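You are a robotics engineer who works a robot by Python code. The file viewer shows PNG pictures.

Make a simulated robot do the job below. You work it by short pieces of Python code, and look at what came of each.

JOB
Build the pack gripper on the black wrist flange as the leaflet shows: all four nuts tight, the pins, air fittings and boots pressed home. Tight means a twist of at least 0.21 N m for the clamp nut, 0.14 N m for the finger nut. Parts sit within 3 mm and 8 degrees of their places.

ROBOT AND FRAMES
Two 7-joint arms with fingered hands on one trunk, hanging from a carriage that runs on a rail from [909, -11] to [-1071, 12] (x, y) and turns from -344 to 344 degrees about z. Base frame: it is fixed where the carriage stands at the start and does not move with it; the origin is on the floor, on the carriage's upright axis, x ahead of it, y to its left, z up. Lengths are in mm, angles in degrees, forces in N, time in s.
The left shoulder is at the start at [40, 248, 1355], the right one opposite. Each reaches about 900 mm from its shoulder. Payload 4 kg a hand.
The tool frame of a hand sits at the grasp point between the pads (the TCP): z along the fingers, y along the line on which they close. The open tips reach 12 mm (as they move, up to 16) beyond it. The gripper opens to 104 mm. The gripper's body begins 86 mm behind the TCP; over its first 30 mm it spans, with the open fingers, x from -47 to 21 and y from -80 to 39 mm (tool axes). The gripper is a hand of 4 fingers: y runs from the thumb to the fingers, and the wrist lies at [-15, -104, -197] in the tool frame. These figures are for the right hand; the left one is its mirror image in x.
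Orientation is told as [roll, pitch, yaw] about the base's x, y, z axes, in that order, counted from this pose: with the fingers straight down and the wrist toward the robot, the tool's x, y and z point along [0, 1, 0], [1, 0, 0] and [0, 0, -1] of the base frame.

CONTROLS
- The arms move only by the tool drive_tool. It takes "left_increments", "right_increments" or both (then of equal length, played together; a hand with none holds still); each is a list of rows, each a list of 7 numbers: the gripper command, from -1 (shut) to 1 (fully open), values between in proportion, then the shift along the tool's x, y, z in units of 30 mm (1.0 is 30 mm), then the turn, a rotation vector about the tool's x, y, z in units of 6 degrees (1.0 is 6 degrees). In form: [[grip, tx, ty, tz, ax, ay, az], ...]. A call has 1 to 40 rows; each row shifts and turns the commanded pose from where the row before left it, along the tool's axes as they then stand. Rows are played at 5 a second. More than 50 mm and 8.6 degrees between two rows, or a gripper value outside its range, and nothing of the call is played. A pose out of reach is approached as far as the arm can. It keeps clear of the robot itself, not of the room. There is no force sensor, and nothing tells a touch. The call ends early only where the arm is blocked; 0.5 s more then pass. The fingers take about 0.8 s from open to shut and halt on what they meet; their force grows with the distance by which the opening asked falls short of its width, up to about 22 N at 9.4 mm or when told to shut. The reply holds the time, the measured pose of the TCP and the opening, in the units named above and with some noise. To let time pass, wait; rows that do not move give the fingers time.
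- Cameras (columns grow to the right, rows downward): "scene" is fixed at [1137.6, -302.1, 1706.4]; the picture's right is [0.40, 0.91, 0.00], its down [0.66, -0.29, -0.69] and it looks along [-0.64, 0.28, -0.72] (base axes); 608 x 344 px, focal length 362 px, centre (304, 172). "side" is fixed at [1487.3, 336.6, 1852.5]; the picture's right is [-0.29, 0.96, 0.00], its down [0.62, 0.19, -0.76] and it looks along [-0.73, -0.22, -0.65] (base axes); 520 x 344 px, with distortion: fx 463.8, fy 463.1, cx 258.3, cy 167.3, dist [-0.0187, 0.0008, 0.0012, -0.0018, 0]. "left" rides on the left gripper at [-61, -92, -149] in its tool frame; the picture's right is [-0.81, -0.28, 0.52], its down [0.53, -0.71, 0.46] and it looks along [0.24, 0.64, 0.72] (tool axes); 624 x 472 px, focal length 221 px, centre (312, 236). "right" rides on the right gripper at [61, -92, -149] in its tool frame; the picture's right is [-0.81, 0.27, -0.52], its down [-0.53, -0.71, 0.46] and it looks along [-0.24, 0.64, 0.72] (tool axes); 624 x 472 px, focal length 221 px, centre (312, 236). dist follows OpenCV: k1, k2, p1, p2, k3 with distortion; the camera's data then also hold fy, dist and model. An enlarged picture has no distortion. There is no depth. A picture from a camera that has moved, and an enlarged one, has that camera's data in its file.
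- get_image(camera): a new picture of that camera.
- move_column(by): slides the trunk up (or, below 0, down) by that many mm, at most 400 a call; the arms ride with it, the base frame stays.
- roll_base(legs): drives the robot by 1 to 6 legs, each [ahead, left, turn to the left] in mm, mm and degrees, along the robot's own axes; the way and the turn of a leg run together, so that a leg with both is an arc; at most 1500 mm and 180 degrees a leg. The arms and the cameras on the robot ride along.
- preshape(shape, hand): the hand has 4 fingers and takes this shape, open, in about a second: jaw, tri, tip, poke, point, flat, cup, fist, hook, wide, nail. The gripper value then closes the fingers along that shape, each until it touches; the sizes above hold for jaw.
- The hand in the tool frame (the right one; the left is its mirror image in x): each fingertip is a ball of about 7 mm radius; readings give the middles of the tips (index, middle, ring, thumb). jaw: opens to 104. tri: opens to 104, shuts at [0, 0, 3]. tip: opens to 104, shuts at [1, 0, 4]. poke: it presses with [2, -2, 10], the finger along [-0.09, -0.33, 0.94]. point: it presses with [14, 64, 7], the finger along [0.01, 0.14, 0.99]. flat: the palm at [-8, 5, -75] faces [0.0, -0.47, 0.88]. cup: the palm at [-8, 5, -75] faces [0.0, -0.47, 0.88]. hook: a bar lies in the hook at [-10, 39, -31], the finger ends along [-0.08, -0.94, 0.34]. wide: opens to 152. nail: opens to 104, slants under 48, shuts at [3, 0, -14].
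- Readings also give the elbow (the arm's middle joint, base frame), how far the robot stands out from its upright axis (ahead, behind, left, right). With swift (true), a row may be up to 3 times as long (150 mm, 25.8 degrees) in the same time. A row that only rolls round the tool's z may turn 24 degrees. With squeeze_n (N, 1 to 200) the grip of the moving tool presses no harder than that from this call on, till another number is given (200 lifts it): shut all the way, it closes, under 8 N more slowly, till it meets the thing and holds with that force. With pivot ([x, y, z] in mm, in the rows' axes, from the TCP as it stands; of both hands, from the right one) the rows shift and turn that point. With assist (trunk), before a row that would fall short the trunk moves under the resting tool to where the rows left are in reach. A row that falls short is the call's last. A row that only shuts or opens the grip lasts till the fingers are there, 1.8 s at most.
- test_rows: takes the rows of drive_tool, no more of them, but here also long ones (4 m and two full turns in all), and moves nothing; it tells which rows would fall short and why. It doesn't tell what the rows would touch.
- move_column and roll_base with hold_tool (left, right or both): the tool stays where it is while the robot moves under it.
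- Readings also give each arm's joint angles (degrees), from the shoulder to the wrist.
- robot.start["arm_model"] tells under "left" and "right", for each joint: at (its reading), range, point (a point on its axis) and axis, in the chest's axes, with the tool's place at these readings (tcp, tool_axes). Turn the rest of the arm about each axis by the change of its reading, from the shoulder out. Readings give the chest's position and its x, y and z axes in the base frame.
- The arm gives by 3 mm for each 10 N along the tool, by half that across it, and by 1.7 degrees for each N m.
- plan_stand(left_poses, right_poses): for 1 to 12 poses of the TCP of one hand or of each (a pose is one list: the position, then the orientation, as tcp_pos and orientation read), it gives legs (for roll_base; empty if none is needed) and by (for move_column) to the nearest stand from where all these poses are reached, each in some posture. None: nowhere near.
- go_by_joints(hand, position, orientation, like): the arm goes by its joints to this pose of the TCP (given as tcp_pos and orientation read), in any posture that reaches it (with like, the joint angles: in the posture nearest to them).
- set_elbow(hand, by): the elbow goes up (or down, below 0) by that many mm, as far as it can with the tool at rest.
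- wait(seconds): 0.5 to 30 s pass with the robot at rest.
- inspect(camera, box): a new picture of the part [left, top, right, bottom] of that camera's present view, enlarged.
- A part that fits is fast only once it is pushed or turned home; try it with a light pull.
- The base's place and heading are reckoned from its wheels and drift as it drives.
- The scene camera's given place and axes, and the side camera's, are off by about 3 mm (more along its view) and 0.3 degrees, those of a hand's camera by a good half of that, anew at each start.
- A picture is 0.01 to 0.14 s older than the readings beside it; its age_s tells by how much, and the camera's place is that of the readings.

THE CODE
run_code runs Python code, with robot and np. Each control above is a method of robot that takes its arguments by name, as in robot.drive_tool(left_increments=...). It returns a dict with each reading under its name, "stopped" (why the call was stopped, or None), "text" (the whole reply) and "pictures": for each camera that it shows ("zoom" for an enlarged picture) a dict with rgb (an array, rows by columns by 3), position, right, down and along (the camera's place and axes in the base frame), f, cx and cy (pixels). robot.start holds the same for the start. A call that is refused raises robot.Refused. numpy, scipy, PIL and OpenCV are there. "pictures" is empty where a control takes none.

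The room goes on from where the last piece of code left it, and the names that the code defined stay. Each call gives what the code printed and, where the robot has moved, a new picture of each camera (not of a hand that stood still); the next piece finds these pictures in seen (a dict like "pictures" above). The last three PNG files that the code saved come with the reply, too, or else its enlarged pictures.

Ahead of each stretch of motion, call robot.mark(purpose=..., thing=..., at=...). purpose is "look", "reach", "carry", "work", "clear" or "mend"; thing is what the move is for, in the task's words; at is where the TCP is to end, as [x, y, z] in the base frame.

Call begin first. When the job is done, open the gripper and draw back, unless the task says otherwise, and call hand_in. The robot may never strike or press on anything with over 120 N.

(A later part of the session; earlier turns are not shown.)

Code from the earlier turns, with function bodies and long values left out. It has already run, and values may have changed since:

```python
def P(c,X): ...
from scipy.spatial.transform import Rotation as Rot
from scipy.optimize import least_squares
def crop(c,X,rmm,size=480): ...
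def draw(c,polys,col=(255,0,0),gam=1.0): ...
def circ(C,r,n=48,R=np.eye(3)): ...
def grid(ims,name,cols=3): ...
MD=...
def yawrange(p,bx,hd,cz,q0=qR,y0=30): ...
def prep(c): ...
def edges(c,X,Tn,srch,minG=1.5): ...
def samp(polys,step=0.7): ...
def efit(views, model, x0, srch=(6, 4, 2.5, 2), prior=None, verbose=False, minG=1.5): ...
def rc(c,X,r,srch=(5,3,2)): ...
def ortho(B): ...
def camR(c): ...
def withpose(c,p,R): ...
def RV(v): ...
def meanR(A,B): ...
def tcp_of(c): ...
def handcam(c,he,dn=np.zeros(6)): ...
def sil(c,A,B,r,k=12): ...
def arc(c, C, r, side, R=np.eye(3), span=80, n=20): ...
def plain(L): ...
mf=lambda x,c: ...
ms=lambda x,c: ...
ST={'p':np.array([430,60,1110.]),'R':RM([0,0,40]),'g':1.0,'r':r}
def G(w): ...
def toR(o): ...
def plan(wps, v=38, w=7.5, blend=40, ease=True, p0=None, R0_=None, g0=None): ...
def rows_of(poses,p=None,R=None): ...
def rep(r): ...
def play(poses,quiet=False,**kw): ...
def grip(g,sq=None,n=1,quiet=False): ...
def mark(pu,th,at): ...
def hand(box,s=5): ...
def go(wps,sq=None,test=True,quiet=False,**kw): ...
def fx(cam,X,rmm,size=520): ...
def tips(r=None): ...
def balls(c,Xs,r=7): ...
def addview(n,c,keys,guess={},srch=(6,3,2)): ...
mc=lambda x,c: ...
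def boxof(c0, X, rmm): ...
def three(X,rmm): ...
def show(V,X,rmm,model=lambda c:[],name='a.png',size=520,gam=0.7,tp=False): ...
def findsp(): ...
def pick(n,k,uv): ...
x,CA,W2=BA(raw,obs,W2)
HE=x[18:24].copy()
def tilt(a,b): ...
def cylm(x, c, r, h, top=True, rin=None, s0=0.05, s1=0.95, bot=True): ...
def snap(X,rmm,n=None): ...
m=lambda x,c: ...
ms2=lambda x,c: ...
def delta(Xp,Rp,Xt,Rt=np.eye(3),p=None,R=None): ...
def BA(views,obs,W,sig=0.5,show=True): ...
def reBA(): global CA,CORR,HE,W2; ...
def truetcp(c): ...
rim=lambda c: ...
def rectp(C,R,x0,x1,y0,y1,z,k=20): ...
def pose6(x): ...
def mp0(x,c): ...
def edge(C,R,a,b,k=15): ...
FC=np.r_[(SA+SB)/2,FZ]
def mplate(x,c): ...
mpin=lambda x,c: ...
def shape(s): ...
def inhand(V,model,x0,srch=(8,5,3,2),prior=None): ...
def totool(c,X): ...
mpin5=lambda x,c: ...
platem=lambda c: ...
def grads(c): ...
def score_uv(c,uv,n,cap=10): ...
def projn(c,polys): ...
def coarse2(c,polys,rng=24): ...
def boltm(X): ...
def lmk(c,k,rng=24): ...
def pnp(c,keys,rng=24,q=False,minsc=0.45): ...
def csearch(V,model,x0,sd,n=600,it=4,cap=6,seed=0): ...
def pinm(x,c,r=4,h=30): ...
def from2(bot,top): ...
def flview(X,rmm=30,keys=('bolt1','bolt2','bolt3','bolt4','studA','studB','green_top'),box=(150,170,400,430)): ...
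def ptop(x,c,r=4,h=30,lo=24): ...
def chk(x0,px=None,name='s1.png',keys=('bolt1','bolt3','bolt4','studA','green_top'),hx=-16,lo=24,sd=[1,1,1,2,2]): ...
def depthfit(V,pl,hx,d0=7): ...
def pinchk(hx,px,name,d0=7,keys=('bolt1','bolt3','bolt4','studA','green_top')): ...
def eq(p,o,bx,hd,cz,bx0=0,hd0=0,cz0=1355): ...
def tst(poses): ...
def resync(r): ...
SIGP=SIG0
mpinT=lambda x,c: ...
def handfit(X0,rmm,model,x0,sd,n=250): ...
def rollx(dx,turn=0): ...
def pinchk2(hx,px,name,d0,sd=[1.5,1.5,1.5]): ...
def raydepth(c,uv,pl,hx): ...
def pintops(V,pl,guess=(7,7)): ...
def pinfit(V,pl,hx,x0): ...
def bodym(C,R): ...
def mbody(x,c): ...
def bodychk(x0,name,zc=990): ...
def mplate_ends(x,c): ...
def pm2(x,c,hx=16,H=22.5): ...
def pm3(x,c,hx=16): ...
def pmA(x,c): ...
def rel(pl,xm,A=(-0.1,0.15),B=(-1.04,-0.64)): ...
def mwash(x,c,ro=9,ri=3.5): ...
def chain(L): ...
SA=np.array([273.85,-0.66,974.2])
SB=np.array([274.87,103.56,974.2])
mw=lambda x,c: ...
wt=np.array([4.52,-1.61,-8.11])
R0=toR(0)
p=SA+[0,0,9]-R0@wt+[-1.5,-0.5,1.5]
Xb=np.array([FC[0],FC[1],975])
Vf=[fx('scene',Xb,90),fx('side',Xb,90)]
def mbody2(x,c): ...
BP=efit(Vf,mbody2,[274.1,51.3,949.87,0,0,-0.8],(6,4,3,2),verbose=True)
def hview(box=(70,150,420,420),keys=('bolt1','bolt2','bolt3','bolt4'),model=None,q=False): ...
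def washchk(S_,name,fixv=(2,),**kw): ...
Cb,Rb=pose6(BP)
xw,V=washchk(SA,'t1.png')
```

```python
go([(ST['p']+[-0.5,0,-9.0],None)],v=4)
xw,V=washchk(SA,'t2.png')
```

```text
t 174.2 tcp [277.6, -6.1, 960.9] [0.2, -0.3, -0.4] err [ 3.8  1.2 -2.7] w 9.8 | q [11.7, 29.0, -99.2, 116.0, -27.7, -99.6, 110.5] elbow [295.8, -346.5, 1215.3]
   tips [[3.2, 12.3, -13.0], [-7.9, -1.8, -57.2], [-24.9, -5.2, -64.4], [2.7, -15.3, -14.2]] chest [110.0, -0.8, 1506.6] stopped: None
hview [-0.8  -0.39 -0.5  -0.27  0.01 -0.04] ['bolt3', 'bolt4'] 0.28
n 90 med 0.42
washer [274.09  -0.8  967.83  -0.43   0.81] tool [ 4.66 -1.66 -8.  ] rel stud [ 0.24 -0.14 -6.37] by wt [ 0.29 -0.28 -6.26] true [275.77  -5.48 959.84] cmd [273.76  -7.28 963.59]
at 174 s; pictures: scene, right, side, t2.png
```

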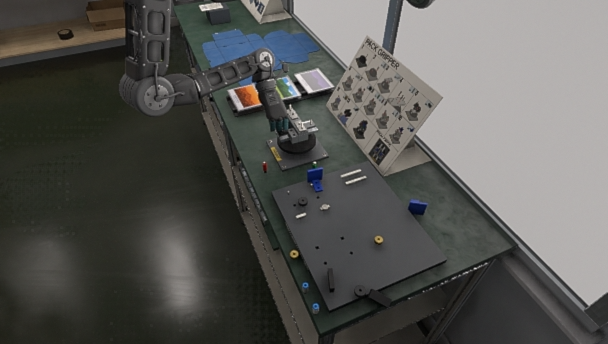

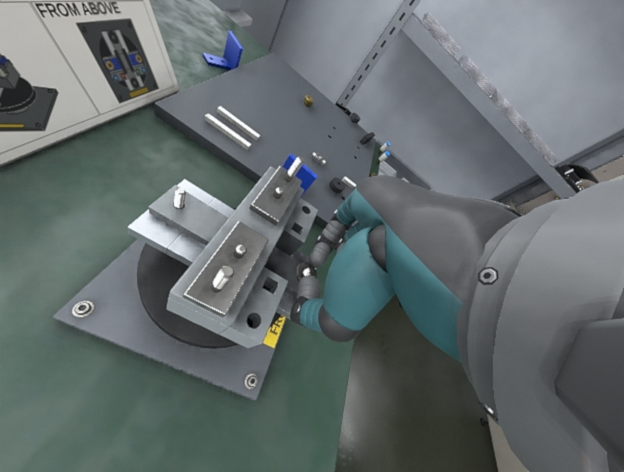

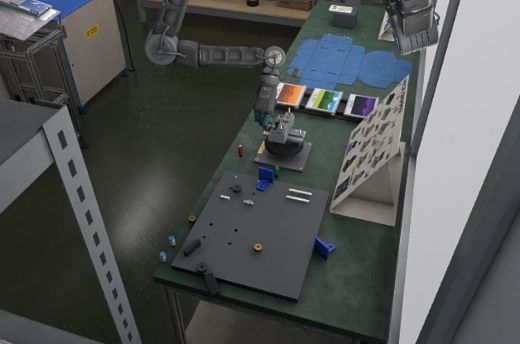

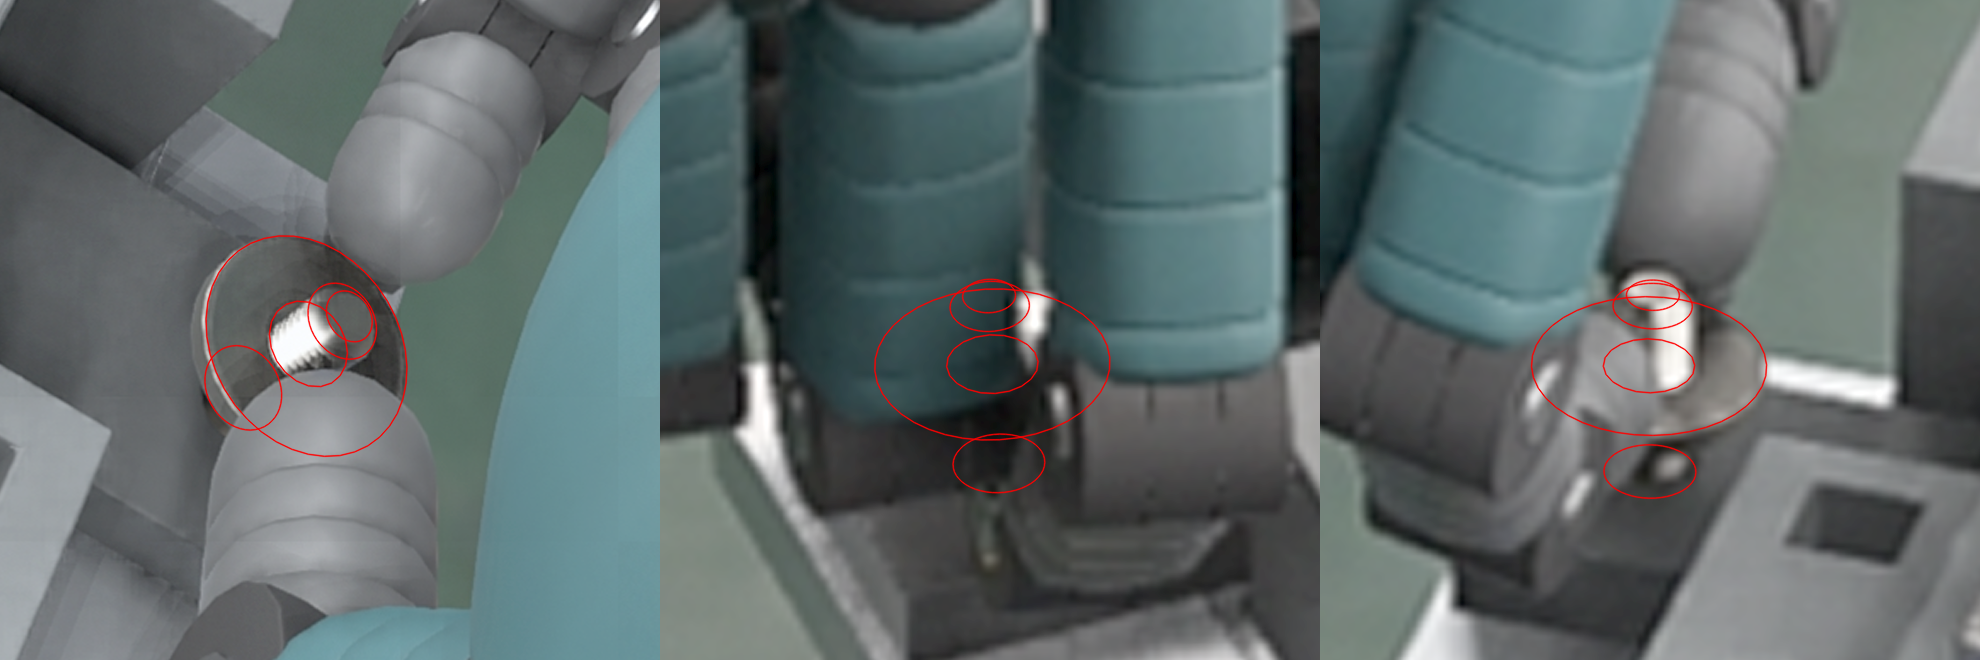

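```python
p=ST['p']+[0,0,-4.5]
go([(p,None)],v=5,quiet=True)
mark('clear','washer',p+[0,0,35])
grip(G(24),200,quiet=True)
w2=W2['w2']; wt2=np.array([3.3,-1.0,-8.8])
ph=w2-toR(0)@wt2+[-2.5,-0.8,2.0]+[0,0,7]
go([(p+[0,-1,34],0,G(26))],v=18,quiet=True)
mark('reach','washer',ph)
go([([400,-10,990],0),(ph+[-5,0,35],0,G(26)),(ph,0,G(24))],v=32,blend=35)
X=w2+[0,0,5]
V=[pnp(hand([130,110,440,420],6),('w2','hole1','hole2','nutK1','f1_h1','f1_h2','br2')),fx('scene',X,45),fx('side',X,45)]
xw=efit([V[0],V[2]],lambda x,c:[circ(x[:3],8.92,40),circ(x[:3],3.47,20)],w2,(4,3,2),prior=[1,1,.3]);print(xw)
print('true',truetcp(V[0])[0],'cmd',ST['p'],'washer in tool',totool(V[0],w2))
show(V+[fx('scene',SA-[0,0,12],30),fx('side',SA-[0,0,12],30)][:0],X,28,lambda c:[circ(w2,9)],name='t1.png',tp=True,size=600)
show([fx('scene',SA-[0,0,12],30),fx('side',SA-[0,0,12],30)],SA-[0,0,12],25,lambda c:[circ(SA-[0,0,14.4],9)],name='t3.png',size=450)
```

```text
t 180.3 tcp [560.5, 14.4, 886.7] [0.3, -0.2, -0.4] err [ 2.9  0.2 -1.8] w 25.0 | q [29.4, 26.2, -82.6, 84.8, -5.2, -66.6, 97.8] elbow [386.1, -305.3, 1242.7]
   tips [[2.3, 19.9, -13.9], [-7.8, -2.7, -47.6], [-24.9, -7.6, -55.8], [3.2, -19.9, -15.0]] chest [110.0, -0.8, 1506.7] stopped: None
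pnp [-0.18  0.59  0.37  0.03 -0.03  0.07] {'w2': ([0.5, -0.0], 0.46), 'hole1': ([-0.2, 0.1], 0.52), 'hole2': ([-0.4, 0.5], 0.75), 'f1_h2': ([0.3, -0.2], 0.62), 'br2': ([-0.4, -0.5], 0.8)}
[559.33  18.16 888.26]
true [560.39  15.81 886.67] cmd [557.64  14.2  888.5 ] washer in tool [ 2.49 -1.25 -1.63]
at 180 s; pictures: scene, right, side, t1.png, t3.png
```

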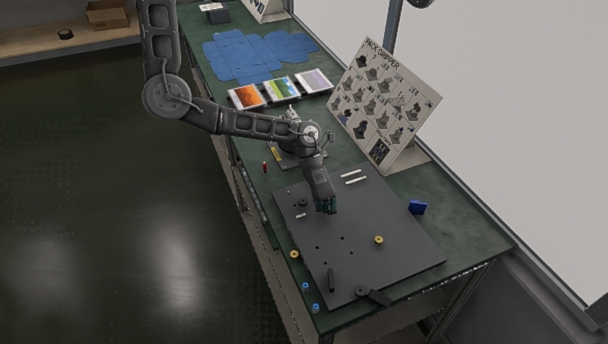

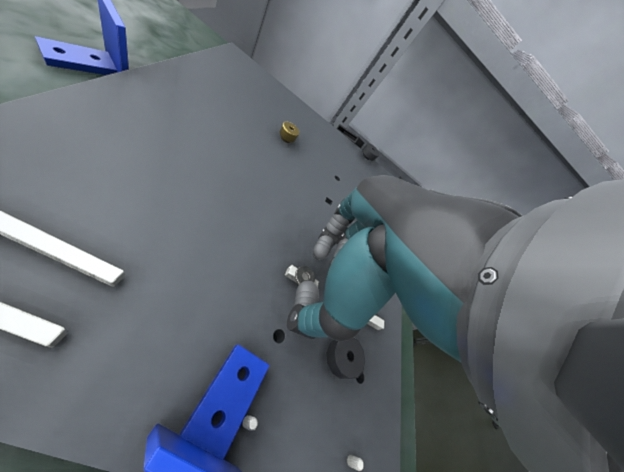

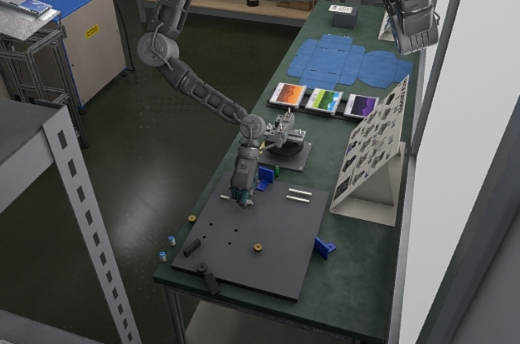

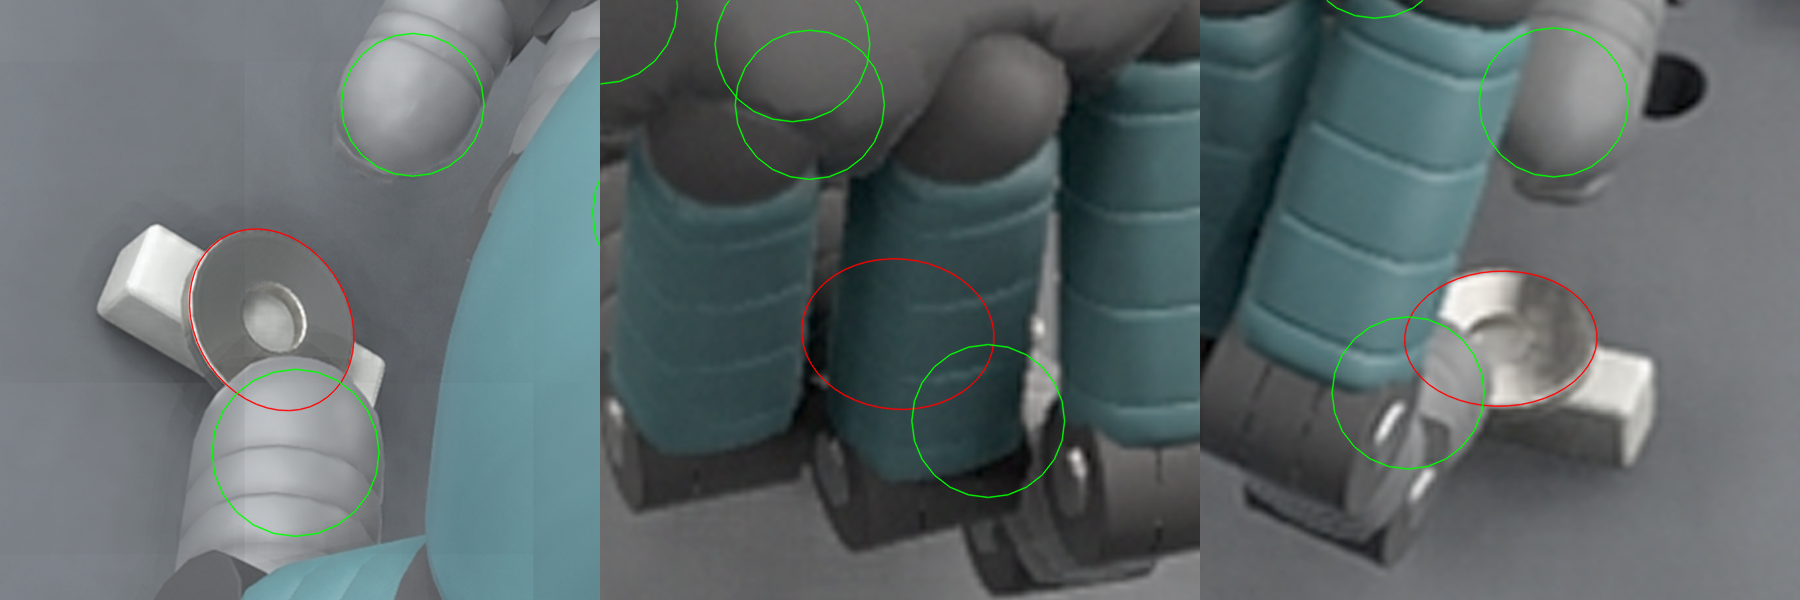

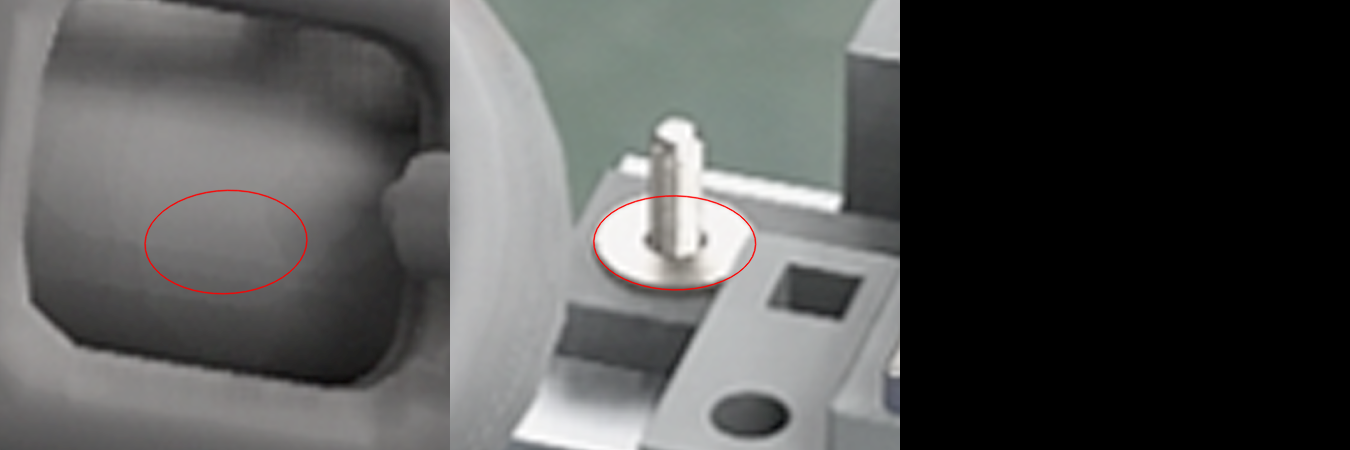

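```python
p=ST['p']+ST['R']@np.array([-0.8,-0.7,7.1])
go([(p,None,G(23))],v=4,quiet=True)
grip(-1,5)
V=[pnp(hand([130,110,440,420],6),('hole1','hole2','nutK1','f1_h1','f1_h2','br2')),fx('scene',X,45),fx('side',X,45)]
print('true',truetcp(V[0])[0],'cmd',ST['p'],'washer in tool',totool(V[0],w2))
show(V,w2,22,lambda c:[circ(w2,9)],name='t2.png',tp=True,size=600)
```

```text
t 182.7 tcp [558.9, 14.5, 880.2] [0.1, -0.4, -0.4] err [ 2.   1.1 -1.2] w 11.0 | q [29.9, 25.9, -84.1, 83.5, -5.2, -65.8, 99.2] elbow [389.9, -305.4, 1245.2]
   tips [[3.3, 12.1, -12.9], [-8.6, -2.2, -52.0], [-25.4, -7.4, -60.1], [2.8, -14.6, -15.3]] chest [110.0, -0.8, 1506.7] stopped: None
pnp [ 0.34 -0.77 -0.31  0.06 -0.02  0.1 ] {'hole1': ([-0.5, 0.2], 0.51), 'hole2': ([-0.3, 0.2], 0.67), 'f1_h2': ([1.0, -0.1], 0.6), 'br2': ([-0.2, -0.4], 0.78)}
true [559.51  13.88 879.52] cmd [556.94  13.4  881.4 ] washer in tool [ 4.46 -0.32 -8.76]
at 183 s; pictures: scene, right, side, t2.png
```

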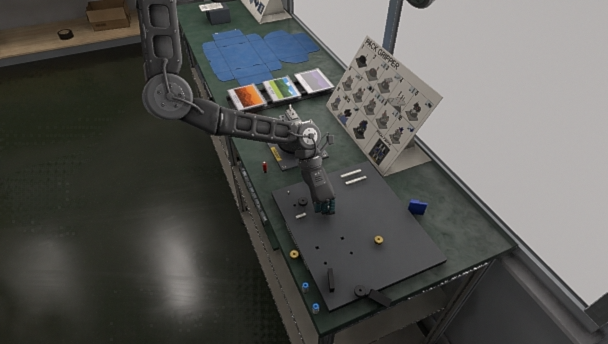

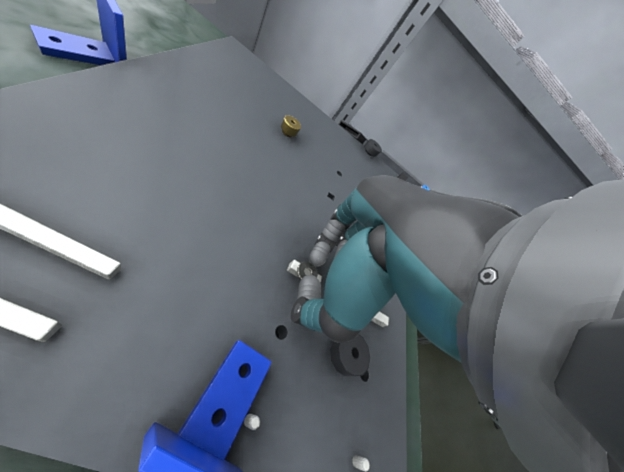

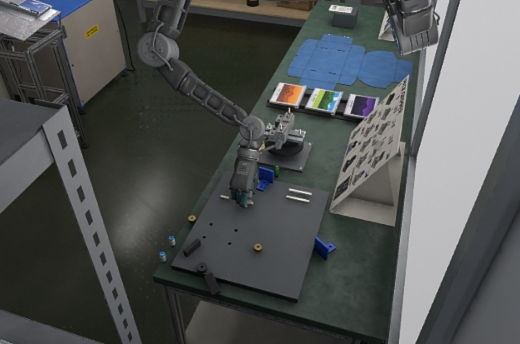

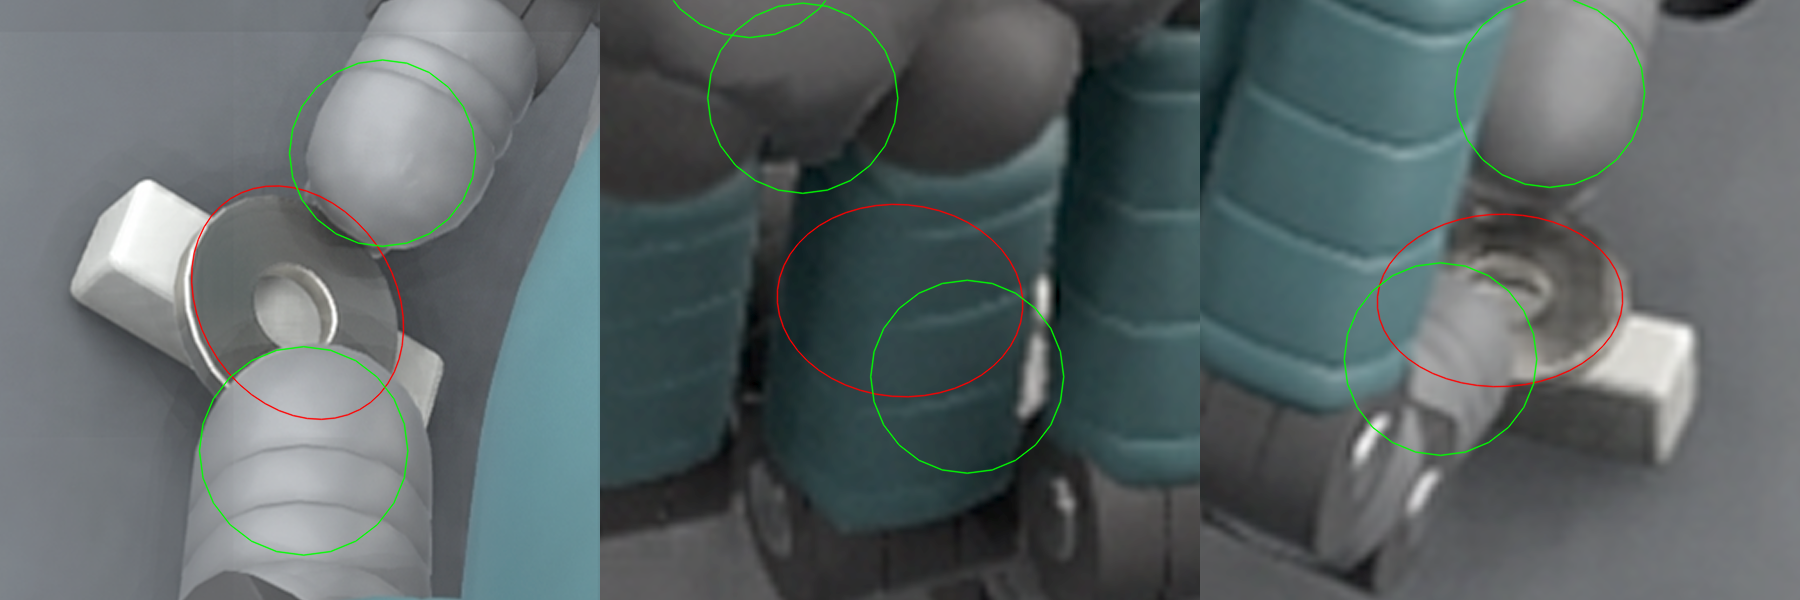

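```python
wt=np.array([4.6,-1.5,-8.3])
R30=toR(30); p=SB+[0,0,8]-R30@wt+[-1.5,-1.7,3.0]
mark('carry','washer',p)
p0=ST['p'].copy()
play([(p0+[0,0,z],ST['R'],-1) for z in (4,12)],quiet=True)
go([(p0+[-5,5,60],3),([440,95,990],18),(p+[14,4,18],30),(p,30)],v=32,blend=35)
def mbody3(x,c):
    C,R=pose6(x);L=[]
    for s in(1,-1): L+=[rectp(C,R,s*8.2,s*59.8,-10.8,10.8,42,12)]
    return L
X=np.array(ST['r']['right_tcp_pos'])+ST['R']@wt
c=hand([100,130,460,470],3); Cb,Rb=pose6(BP)
grid([draw(c,bodym(Cb,Rb)+[circ(W2[k],2.1) for k in('bolt1','bolt2','bolt3','bolt4')],gam=0.7)],'t1.png',1)
```

```text
t 186.5 tcp [279.7, 100.5, 971.9] [-0.1, -0.2, 29.8] err [ 2.7  1.9 -5. ] w 10.6 | q [23.3, 19.7, -103.6, 111.7, -19.1, -86.2, 89.1] elbow [343.9, -281.7, 1215.9]
   tips [[3.3, 12.1, -12.9], [-8.1, -2.9, -57.4], [-25.0, -4.0, -63.7], [2.8, -14.6, -15.3]] chest [110.0, -0.8, 1507.1] stopped: None
at 187 s; pictures: scene, right, side, t1.png
```

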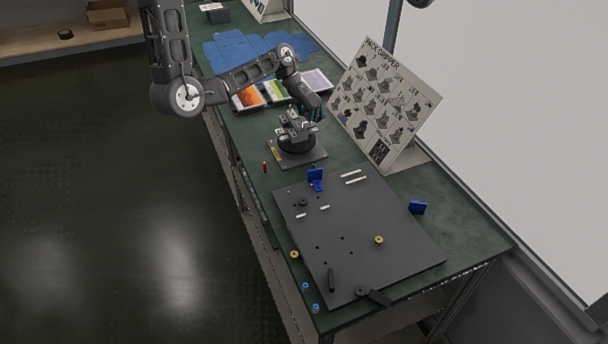

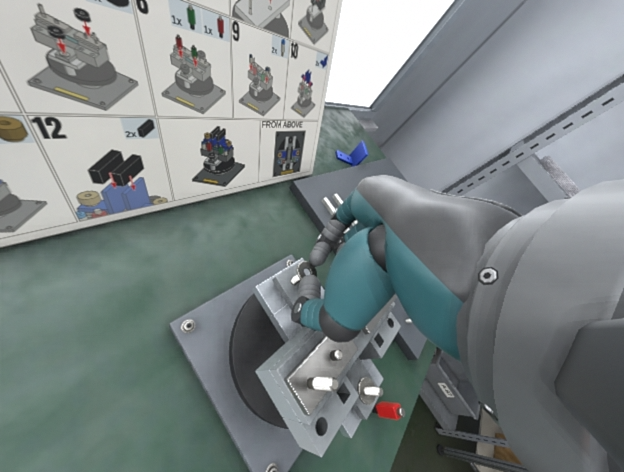

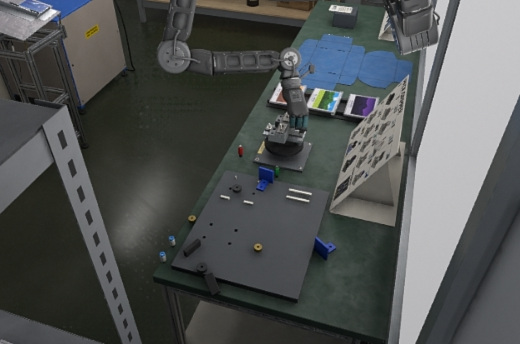

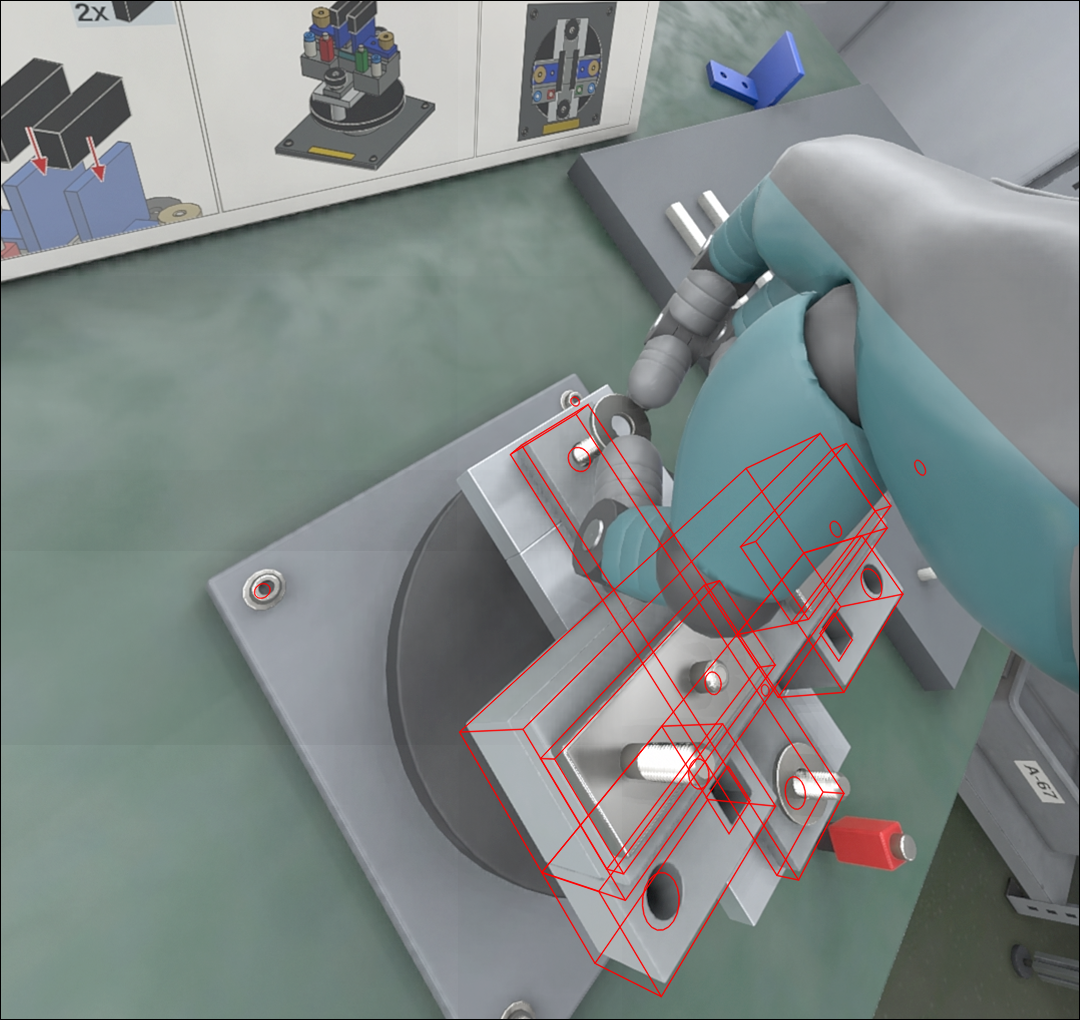

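```python
def mB(c):
    C,R=pose6(BP); s=-1
    return [(C+np.array([[-13,35,8],[-13,64,8],[13,64,8]])@R.T,8),(C+np.array([[-35,10.8,42],[-59.8,10.8,42],[-59.8,-10.8,42]])@R.T,12),(C+np.array([[-60,-17,26],[-60,-38,26],[-25,-38,26]])@R.T,12),circ(C+R@np.array([-51,-28,26]),4.33,20,R),circ(C+R@np.array([51,-28,26]),4.33,20,R),(C+np.array([[-25,17,36],[-60,17,36],[-60,-17,36]])@R.T,12),circ(SA,2)]
xw,V=washchk(SB,'t2.png',box=(160,230,420,470),model=mB,fixv=(1,))
```

```text
hview [-1.97 -0.21  0.14 -0.03  0.02  0.18] ['bolt2', 'bolt4'] 0.28
n 82 med 0.6
washer [274.65 103.84 980.54  -2.33   1.38] tool [ 4.91 -1.33 -8.61] rel stud [-0.22  0.28  6.34] by wt [-0.21 -0.07  6.03] true [278.29 100.26 971.94] cmd [276.97  98.63 976.9 ]
at 187 s; pictures: t2.png
```

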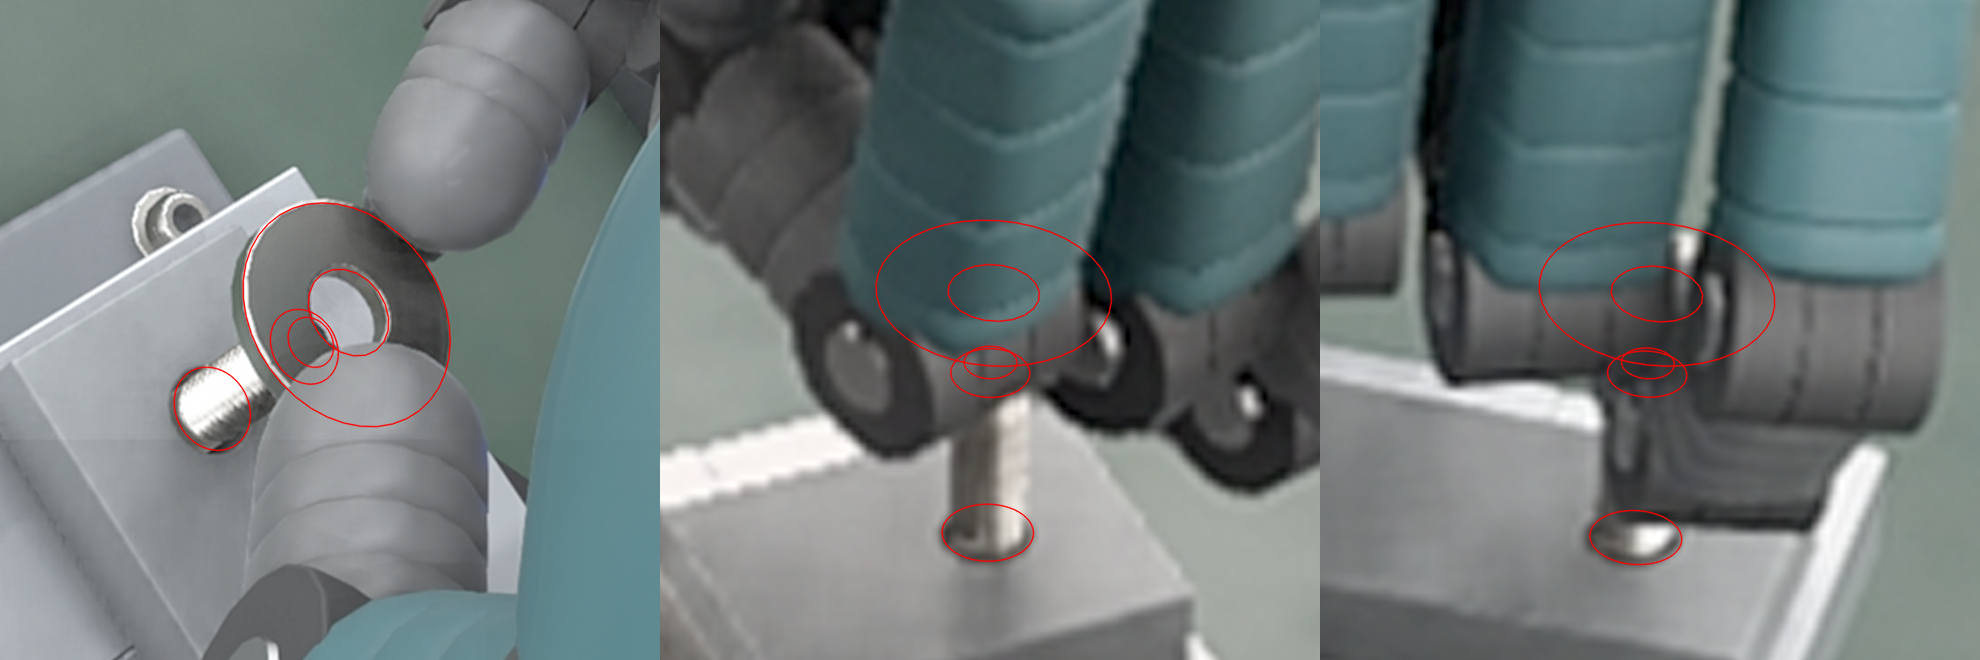

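```python
go([(ST['p']+[-0.4,-0.1,-10.5],None)],v=4)
xw,V=washchk(SB,'t1.png',box=(160,230,420,470),model=mB,fixv=())
X=SB+[0,-15,10]; show([fx('scene',X,60),fx('side',X,60)],X,55,name='t3.png',size=600)
```

```text
t 187.6 tcp [279.5, 99.9, 962.4] [-0.1, -0.2, 29.6] err [ 2.9  1.4 -4. ] w 10.1 | q [22.9, 19.6, -103.6, 110.2, -19.5, -84.9, 89.7] elbow [342.2, -280.1, 1214.4]
   tips [[3.3, 12.1, -12.9], [-8.8, -1.2, -56.9], [-25.0, -4.0, -63.7], [2.8, -15.3, -13.9]] chest [110.0, -0.8, 1507.1] stopped: None
hview [-1.    0.3  -0.04 -0.01  0.02  0.28] ['bolt2', 'bolt4'] 0.27
n 47 med 0.3
washer [274.78 103.44 970.82   0.73   0.42] tool [ 4.69 -1.71 -8.09] rel stud [-0.09 -0.12 -3.38] by wt [ 0.14 -0.09 -3.17] true [278.64 100.24 962.74] cmd [276.57  98.53 966.4 ]
at 188 s; pictures: scene, right, side, t1.png, t3.png
```

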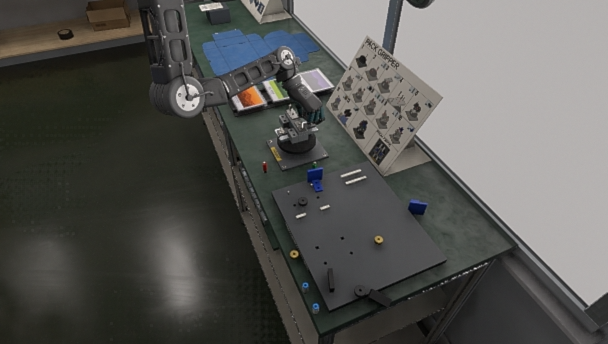

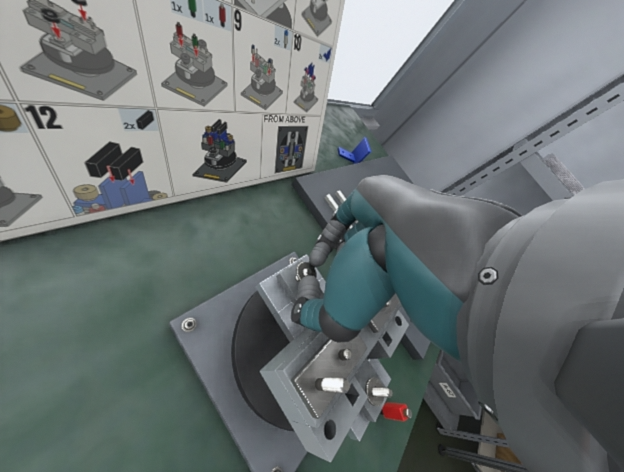

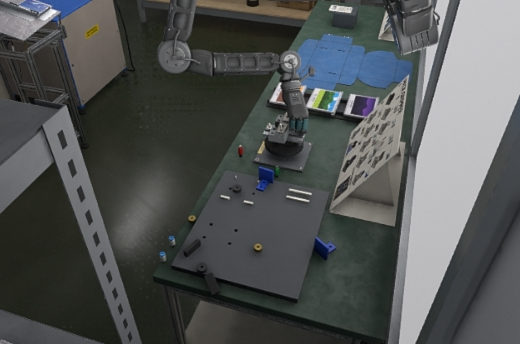

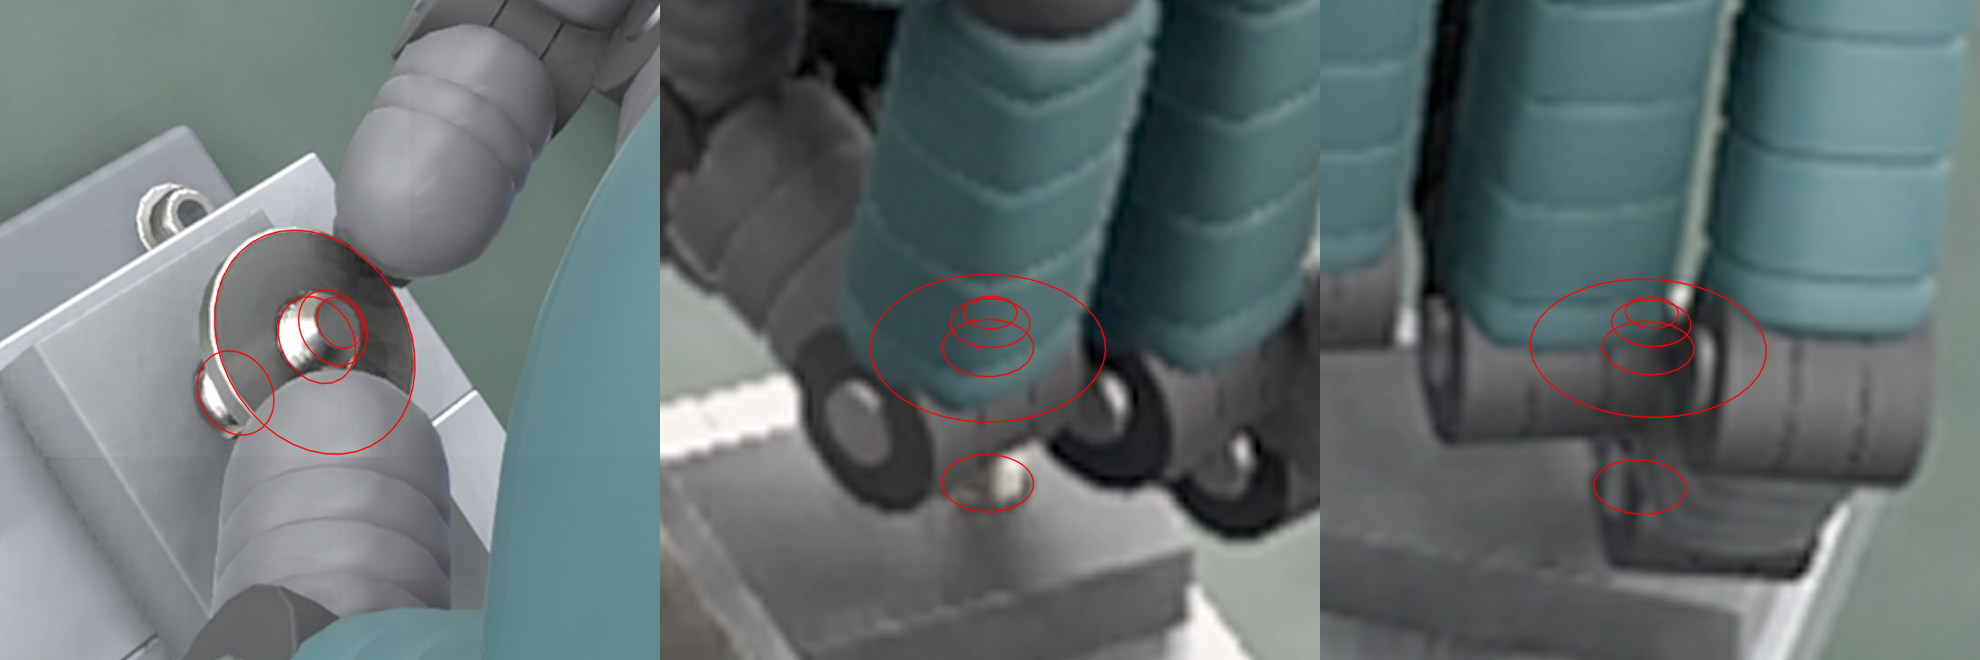

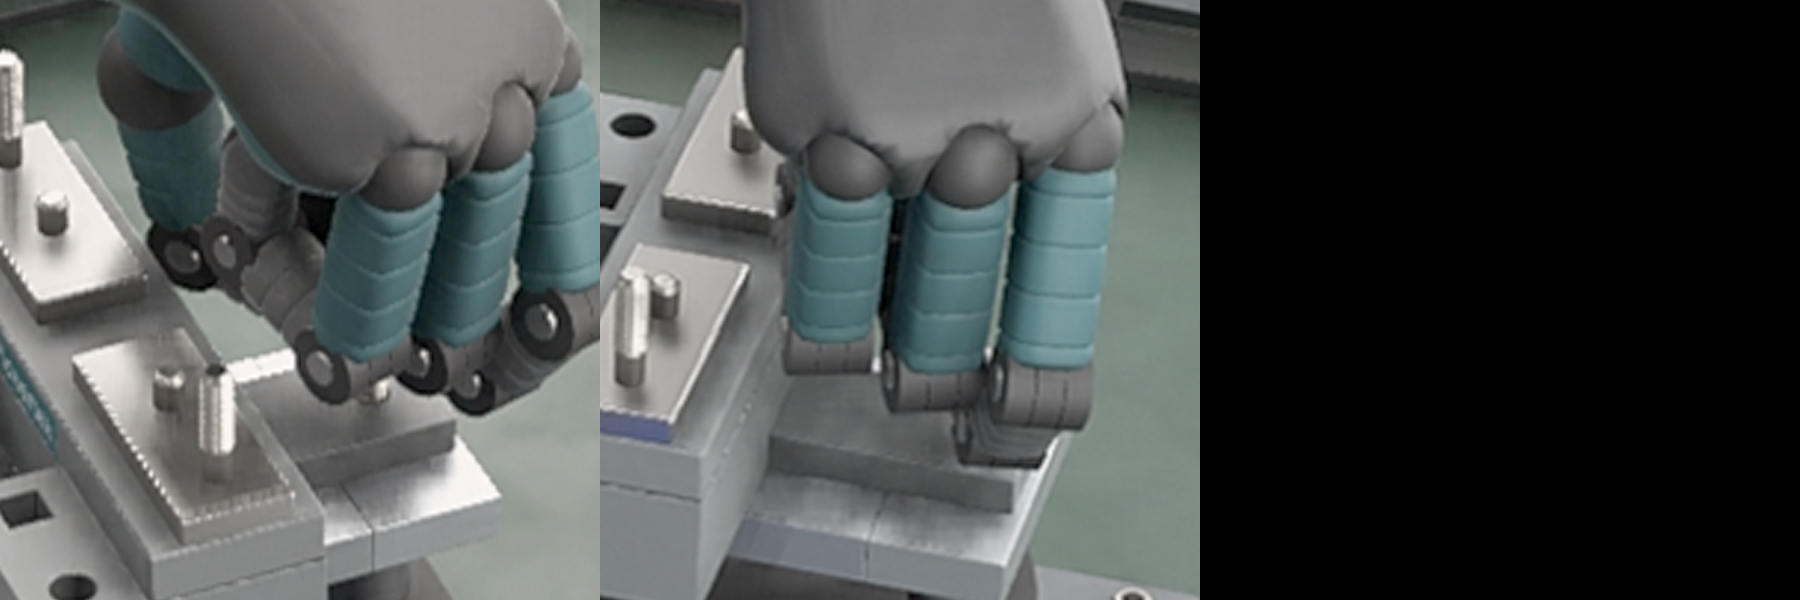

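```python
def poly(C,r,a0,n=12,R=np.eye(3)):
    a=np.radians(a0)+np.arange(n+1)*2*np.pi/n; return np.asarray(C,float)+np.stack([r*np.cos(a),r*np.sin(a),0*a],1)@R.T
def mnut(x,c,h=11.5,ri=3.3):
    # x: top centre, corner radius, angle, (tilt)
    R=tilt(x[5],x[6]) if len(x)>5 else np.eye(3); C=np.array(x[:3]); Q=poly(C,x[3],x[4],12,R); Q2=Q-R[:,2]*h
    L=[(Q,4),circ(C,ri,16,R)]
    return L
ims=[];NK={}
for k in('nutK1','nutK2'):
    V=[fx('scene',W2[k],30),fx('side',W2[k],30)]
    best=csearch(V,mnut,list(W2[k])+[13.9,15],[.5,.5,.3,.2,10],n=300)
    x=efit(V,mnut,best,(4,3,2),verbose=True,minG=0.8);print(k,x);NK[k]=x
    ims+=[draw(crop(c,W2[k]-[0,0,6],24,600),plain(mnut(x,c)),gam=0.5) for c in V]
grid(ims,'t2.png',2)
print(MD['right']['rng'])
```

```text
n 128 med 0.17
nutK1 [516.43 -32.24 894.54  13.92   7.72]
n 128 med 0.27
nutK2 [824.73 -19.45 894.8   13.89  10.43]
[[ -66.  170.]
 [ -23.  147.]
 [-147.  147.]
 [   2.  144.]
 [-164.  164.]
 [-115.  115.]
 [-172.  172.]]
at 188 s; pictures: t2.png
```

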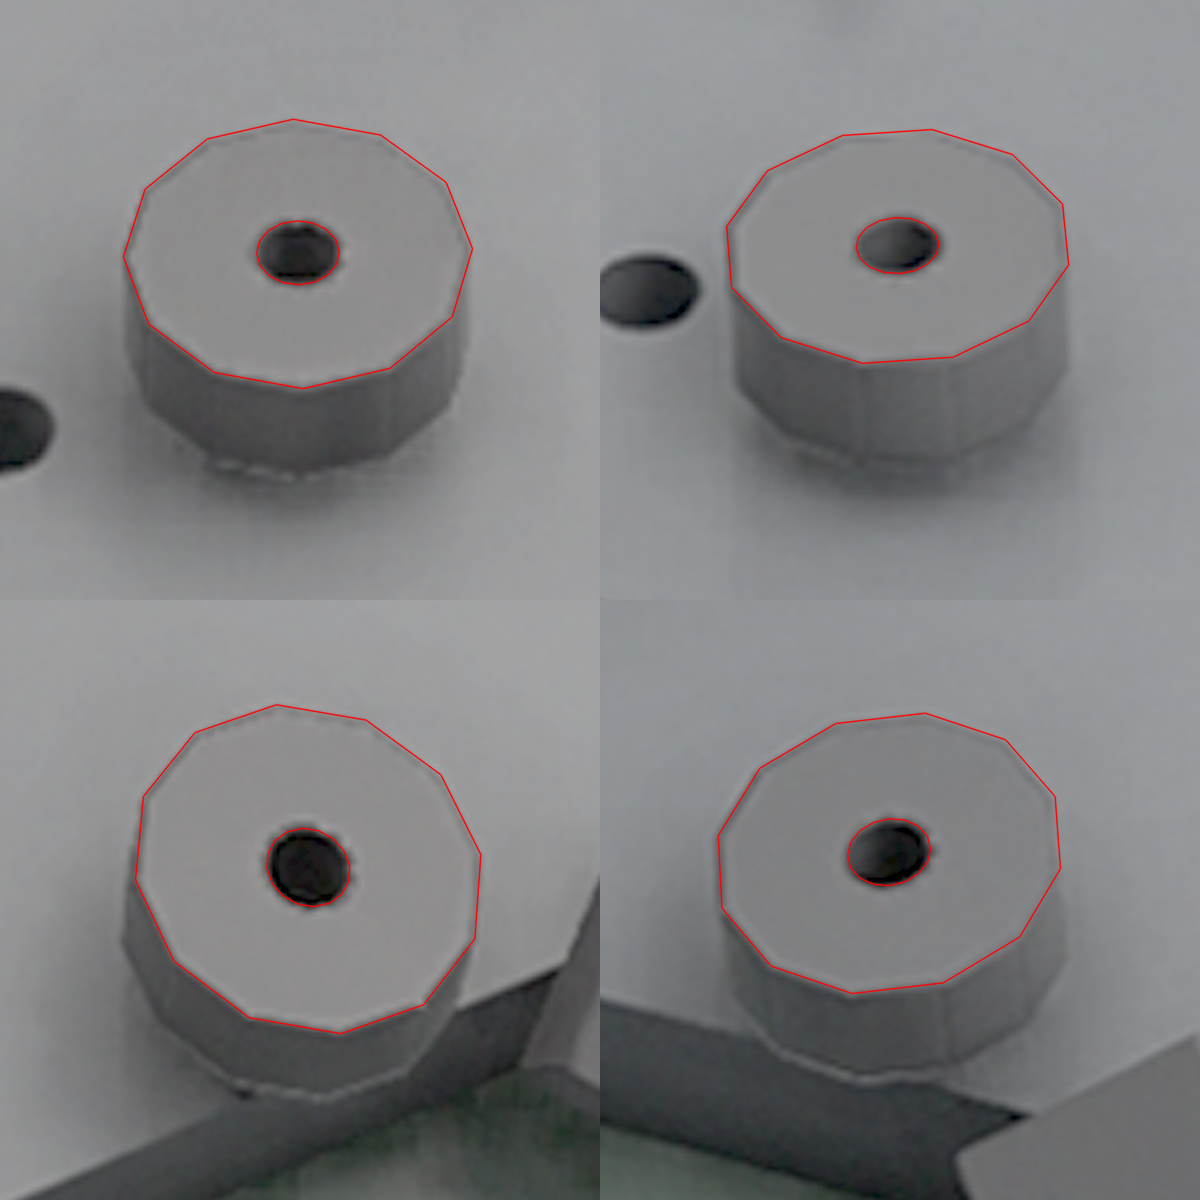

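```python
p=ST['p']+[0,0,-4.0]
go([(p,None)],v=5,quiet=True)
mark('clear','washer',p+[0,0,40])
grip(G(24),200,quiet=True)
K1=NK['nutK1'][:3]; W2['nutK1']=K1.copy(); yk=82.7
go([(p+[2,3,34],30,G(30))],v=18,quiet=True)
mark('reach','clamp nut',K1+[0,0,15])
go([([400,115,1000],50,G(44)),(K1+[-4,8,65],yk-3,G(60)),(K1+[-2.5,-1,45],yk,G(70))],v=32,blend=35,quiet=True)
shape('tri')
go([(K1+[-2.5,-0.8,17],yk,G(38))],v=14)
X=K1+[0,0,2]
V=[pnp(hand([130,110,440,420],6),('hole1','hole2','f1_h1','f1_h2','green_top','bolt1','bolt2')),fx('scene',X,45),fx('side',X,45)]
xn=efit(V,mnut,NK['nutK1'],(4,3,2),verbose=True,minG=0.8);print(xn)
print('true',truetcp(V[0])[0],'cmd',ST['p'],'nut in tool',totool(V[0],xn[:3]))
show(V,X,35,lambda c:mnut(xn,c),name='t1.png',tp=True,size=600,gam=0.55)
show([fx('scene',SB-[0,0,12],30),fx('side',SB-[0,0,12],30)],SB-[0,0,12],25,lambda c:[circ(SB-[0,0,14.4],9)],name='t3.png',size=450)
```

```text
t 194.6 tcp [515.7, -30.7, 937.1] [-0.3, -0.3, 82.6] err [ 1.8  2.5 -2.4] w 99.0 | q [68.8, 42.5, -127.2, 97.7, 29.9, -8.1, 32.8] elbow [483.6, -370.0, 1399.2]
   tips [[7.9, 56.9, 3.5], [-8.2, 51.4, 5.3], [-24.8, -7.4, -54.7], [0.0, -58.8, 2.5]] chest [110.0, -0.8, 1507.4] stopped: None
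t 195.9 tcp [515.2, -31.5, 910.4] [-0.3, -0.3, 82.7] err [ 1.3  1.5 -1.1] w 41.3 | q [64.1, 40.6, -125.2, 92.4, 28.6, -6.2, 32.4] elbow [481.0, -363.1, 1377.6]
   tips [[9.5, 26.0, 3.4], [-8.8, 26.4, 4.0], [-24.8, -7.4, -54.7], [-0.2, -29.0, 3.1]] chest [110.0, -0.8, 1507.4] stopped: None
pnp [-0.61 -0.5  -0.89 -0.01  0.03 -0.03] {'hole1': ([-0.1, -0.1], 0.68), 'hole2': ([0.1, 0.0], 0.77), 'f1_h1': ([-3.3, 0.7], 0.98), 'f1_h2': ([-0.0, 0.1], 0.91), 'green_top': ([0.5, -0.4], 0.99)}
n 170 med 0.22
[516.39 -32.43 894.5   13.96   7.32]
true [514.88 -31.74 909.55] cmd [513.93 -33.04 911.54] nut in tool [-1.52 -0.56 15.05]
at 196 s; pictures: scene, right, side, t1.png, t3.png
```

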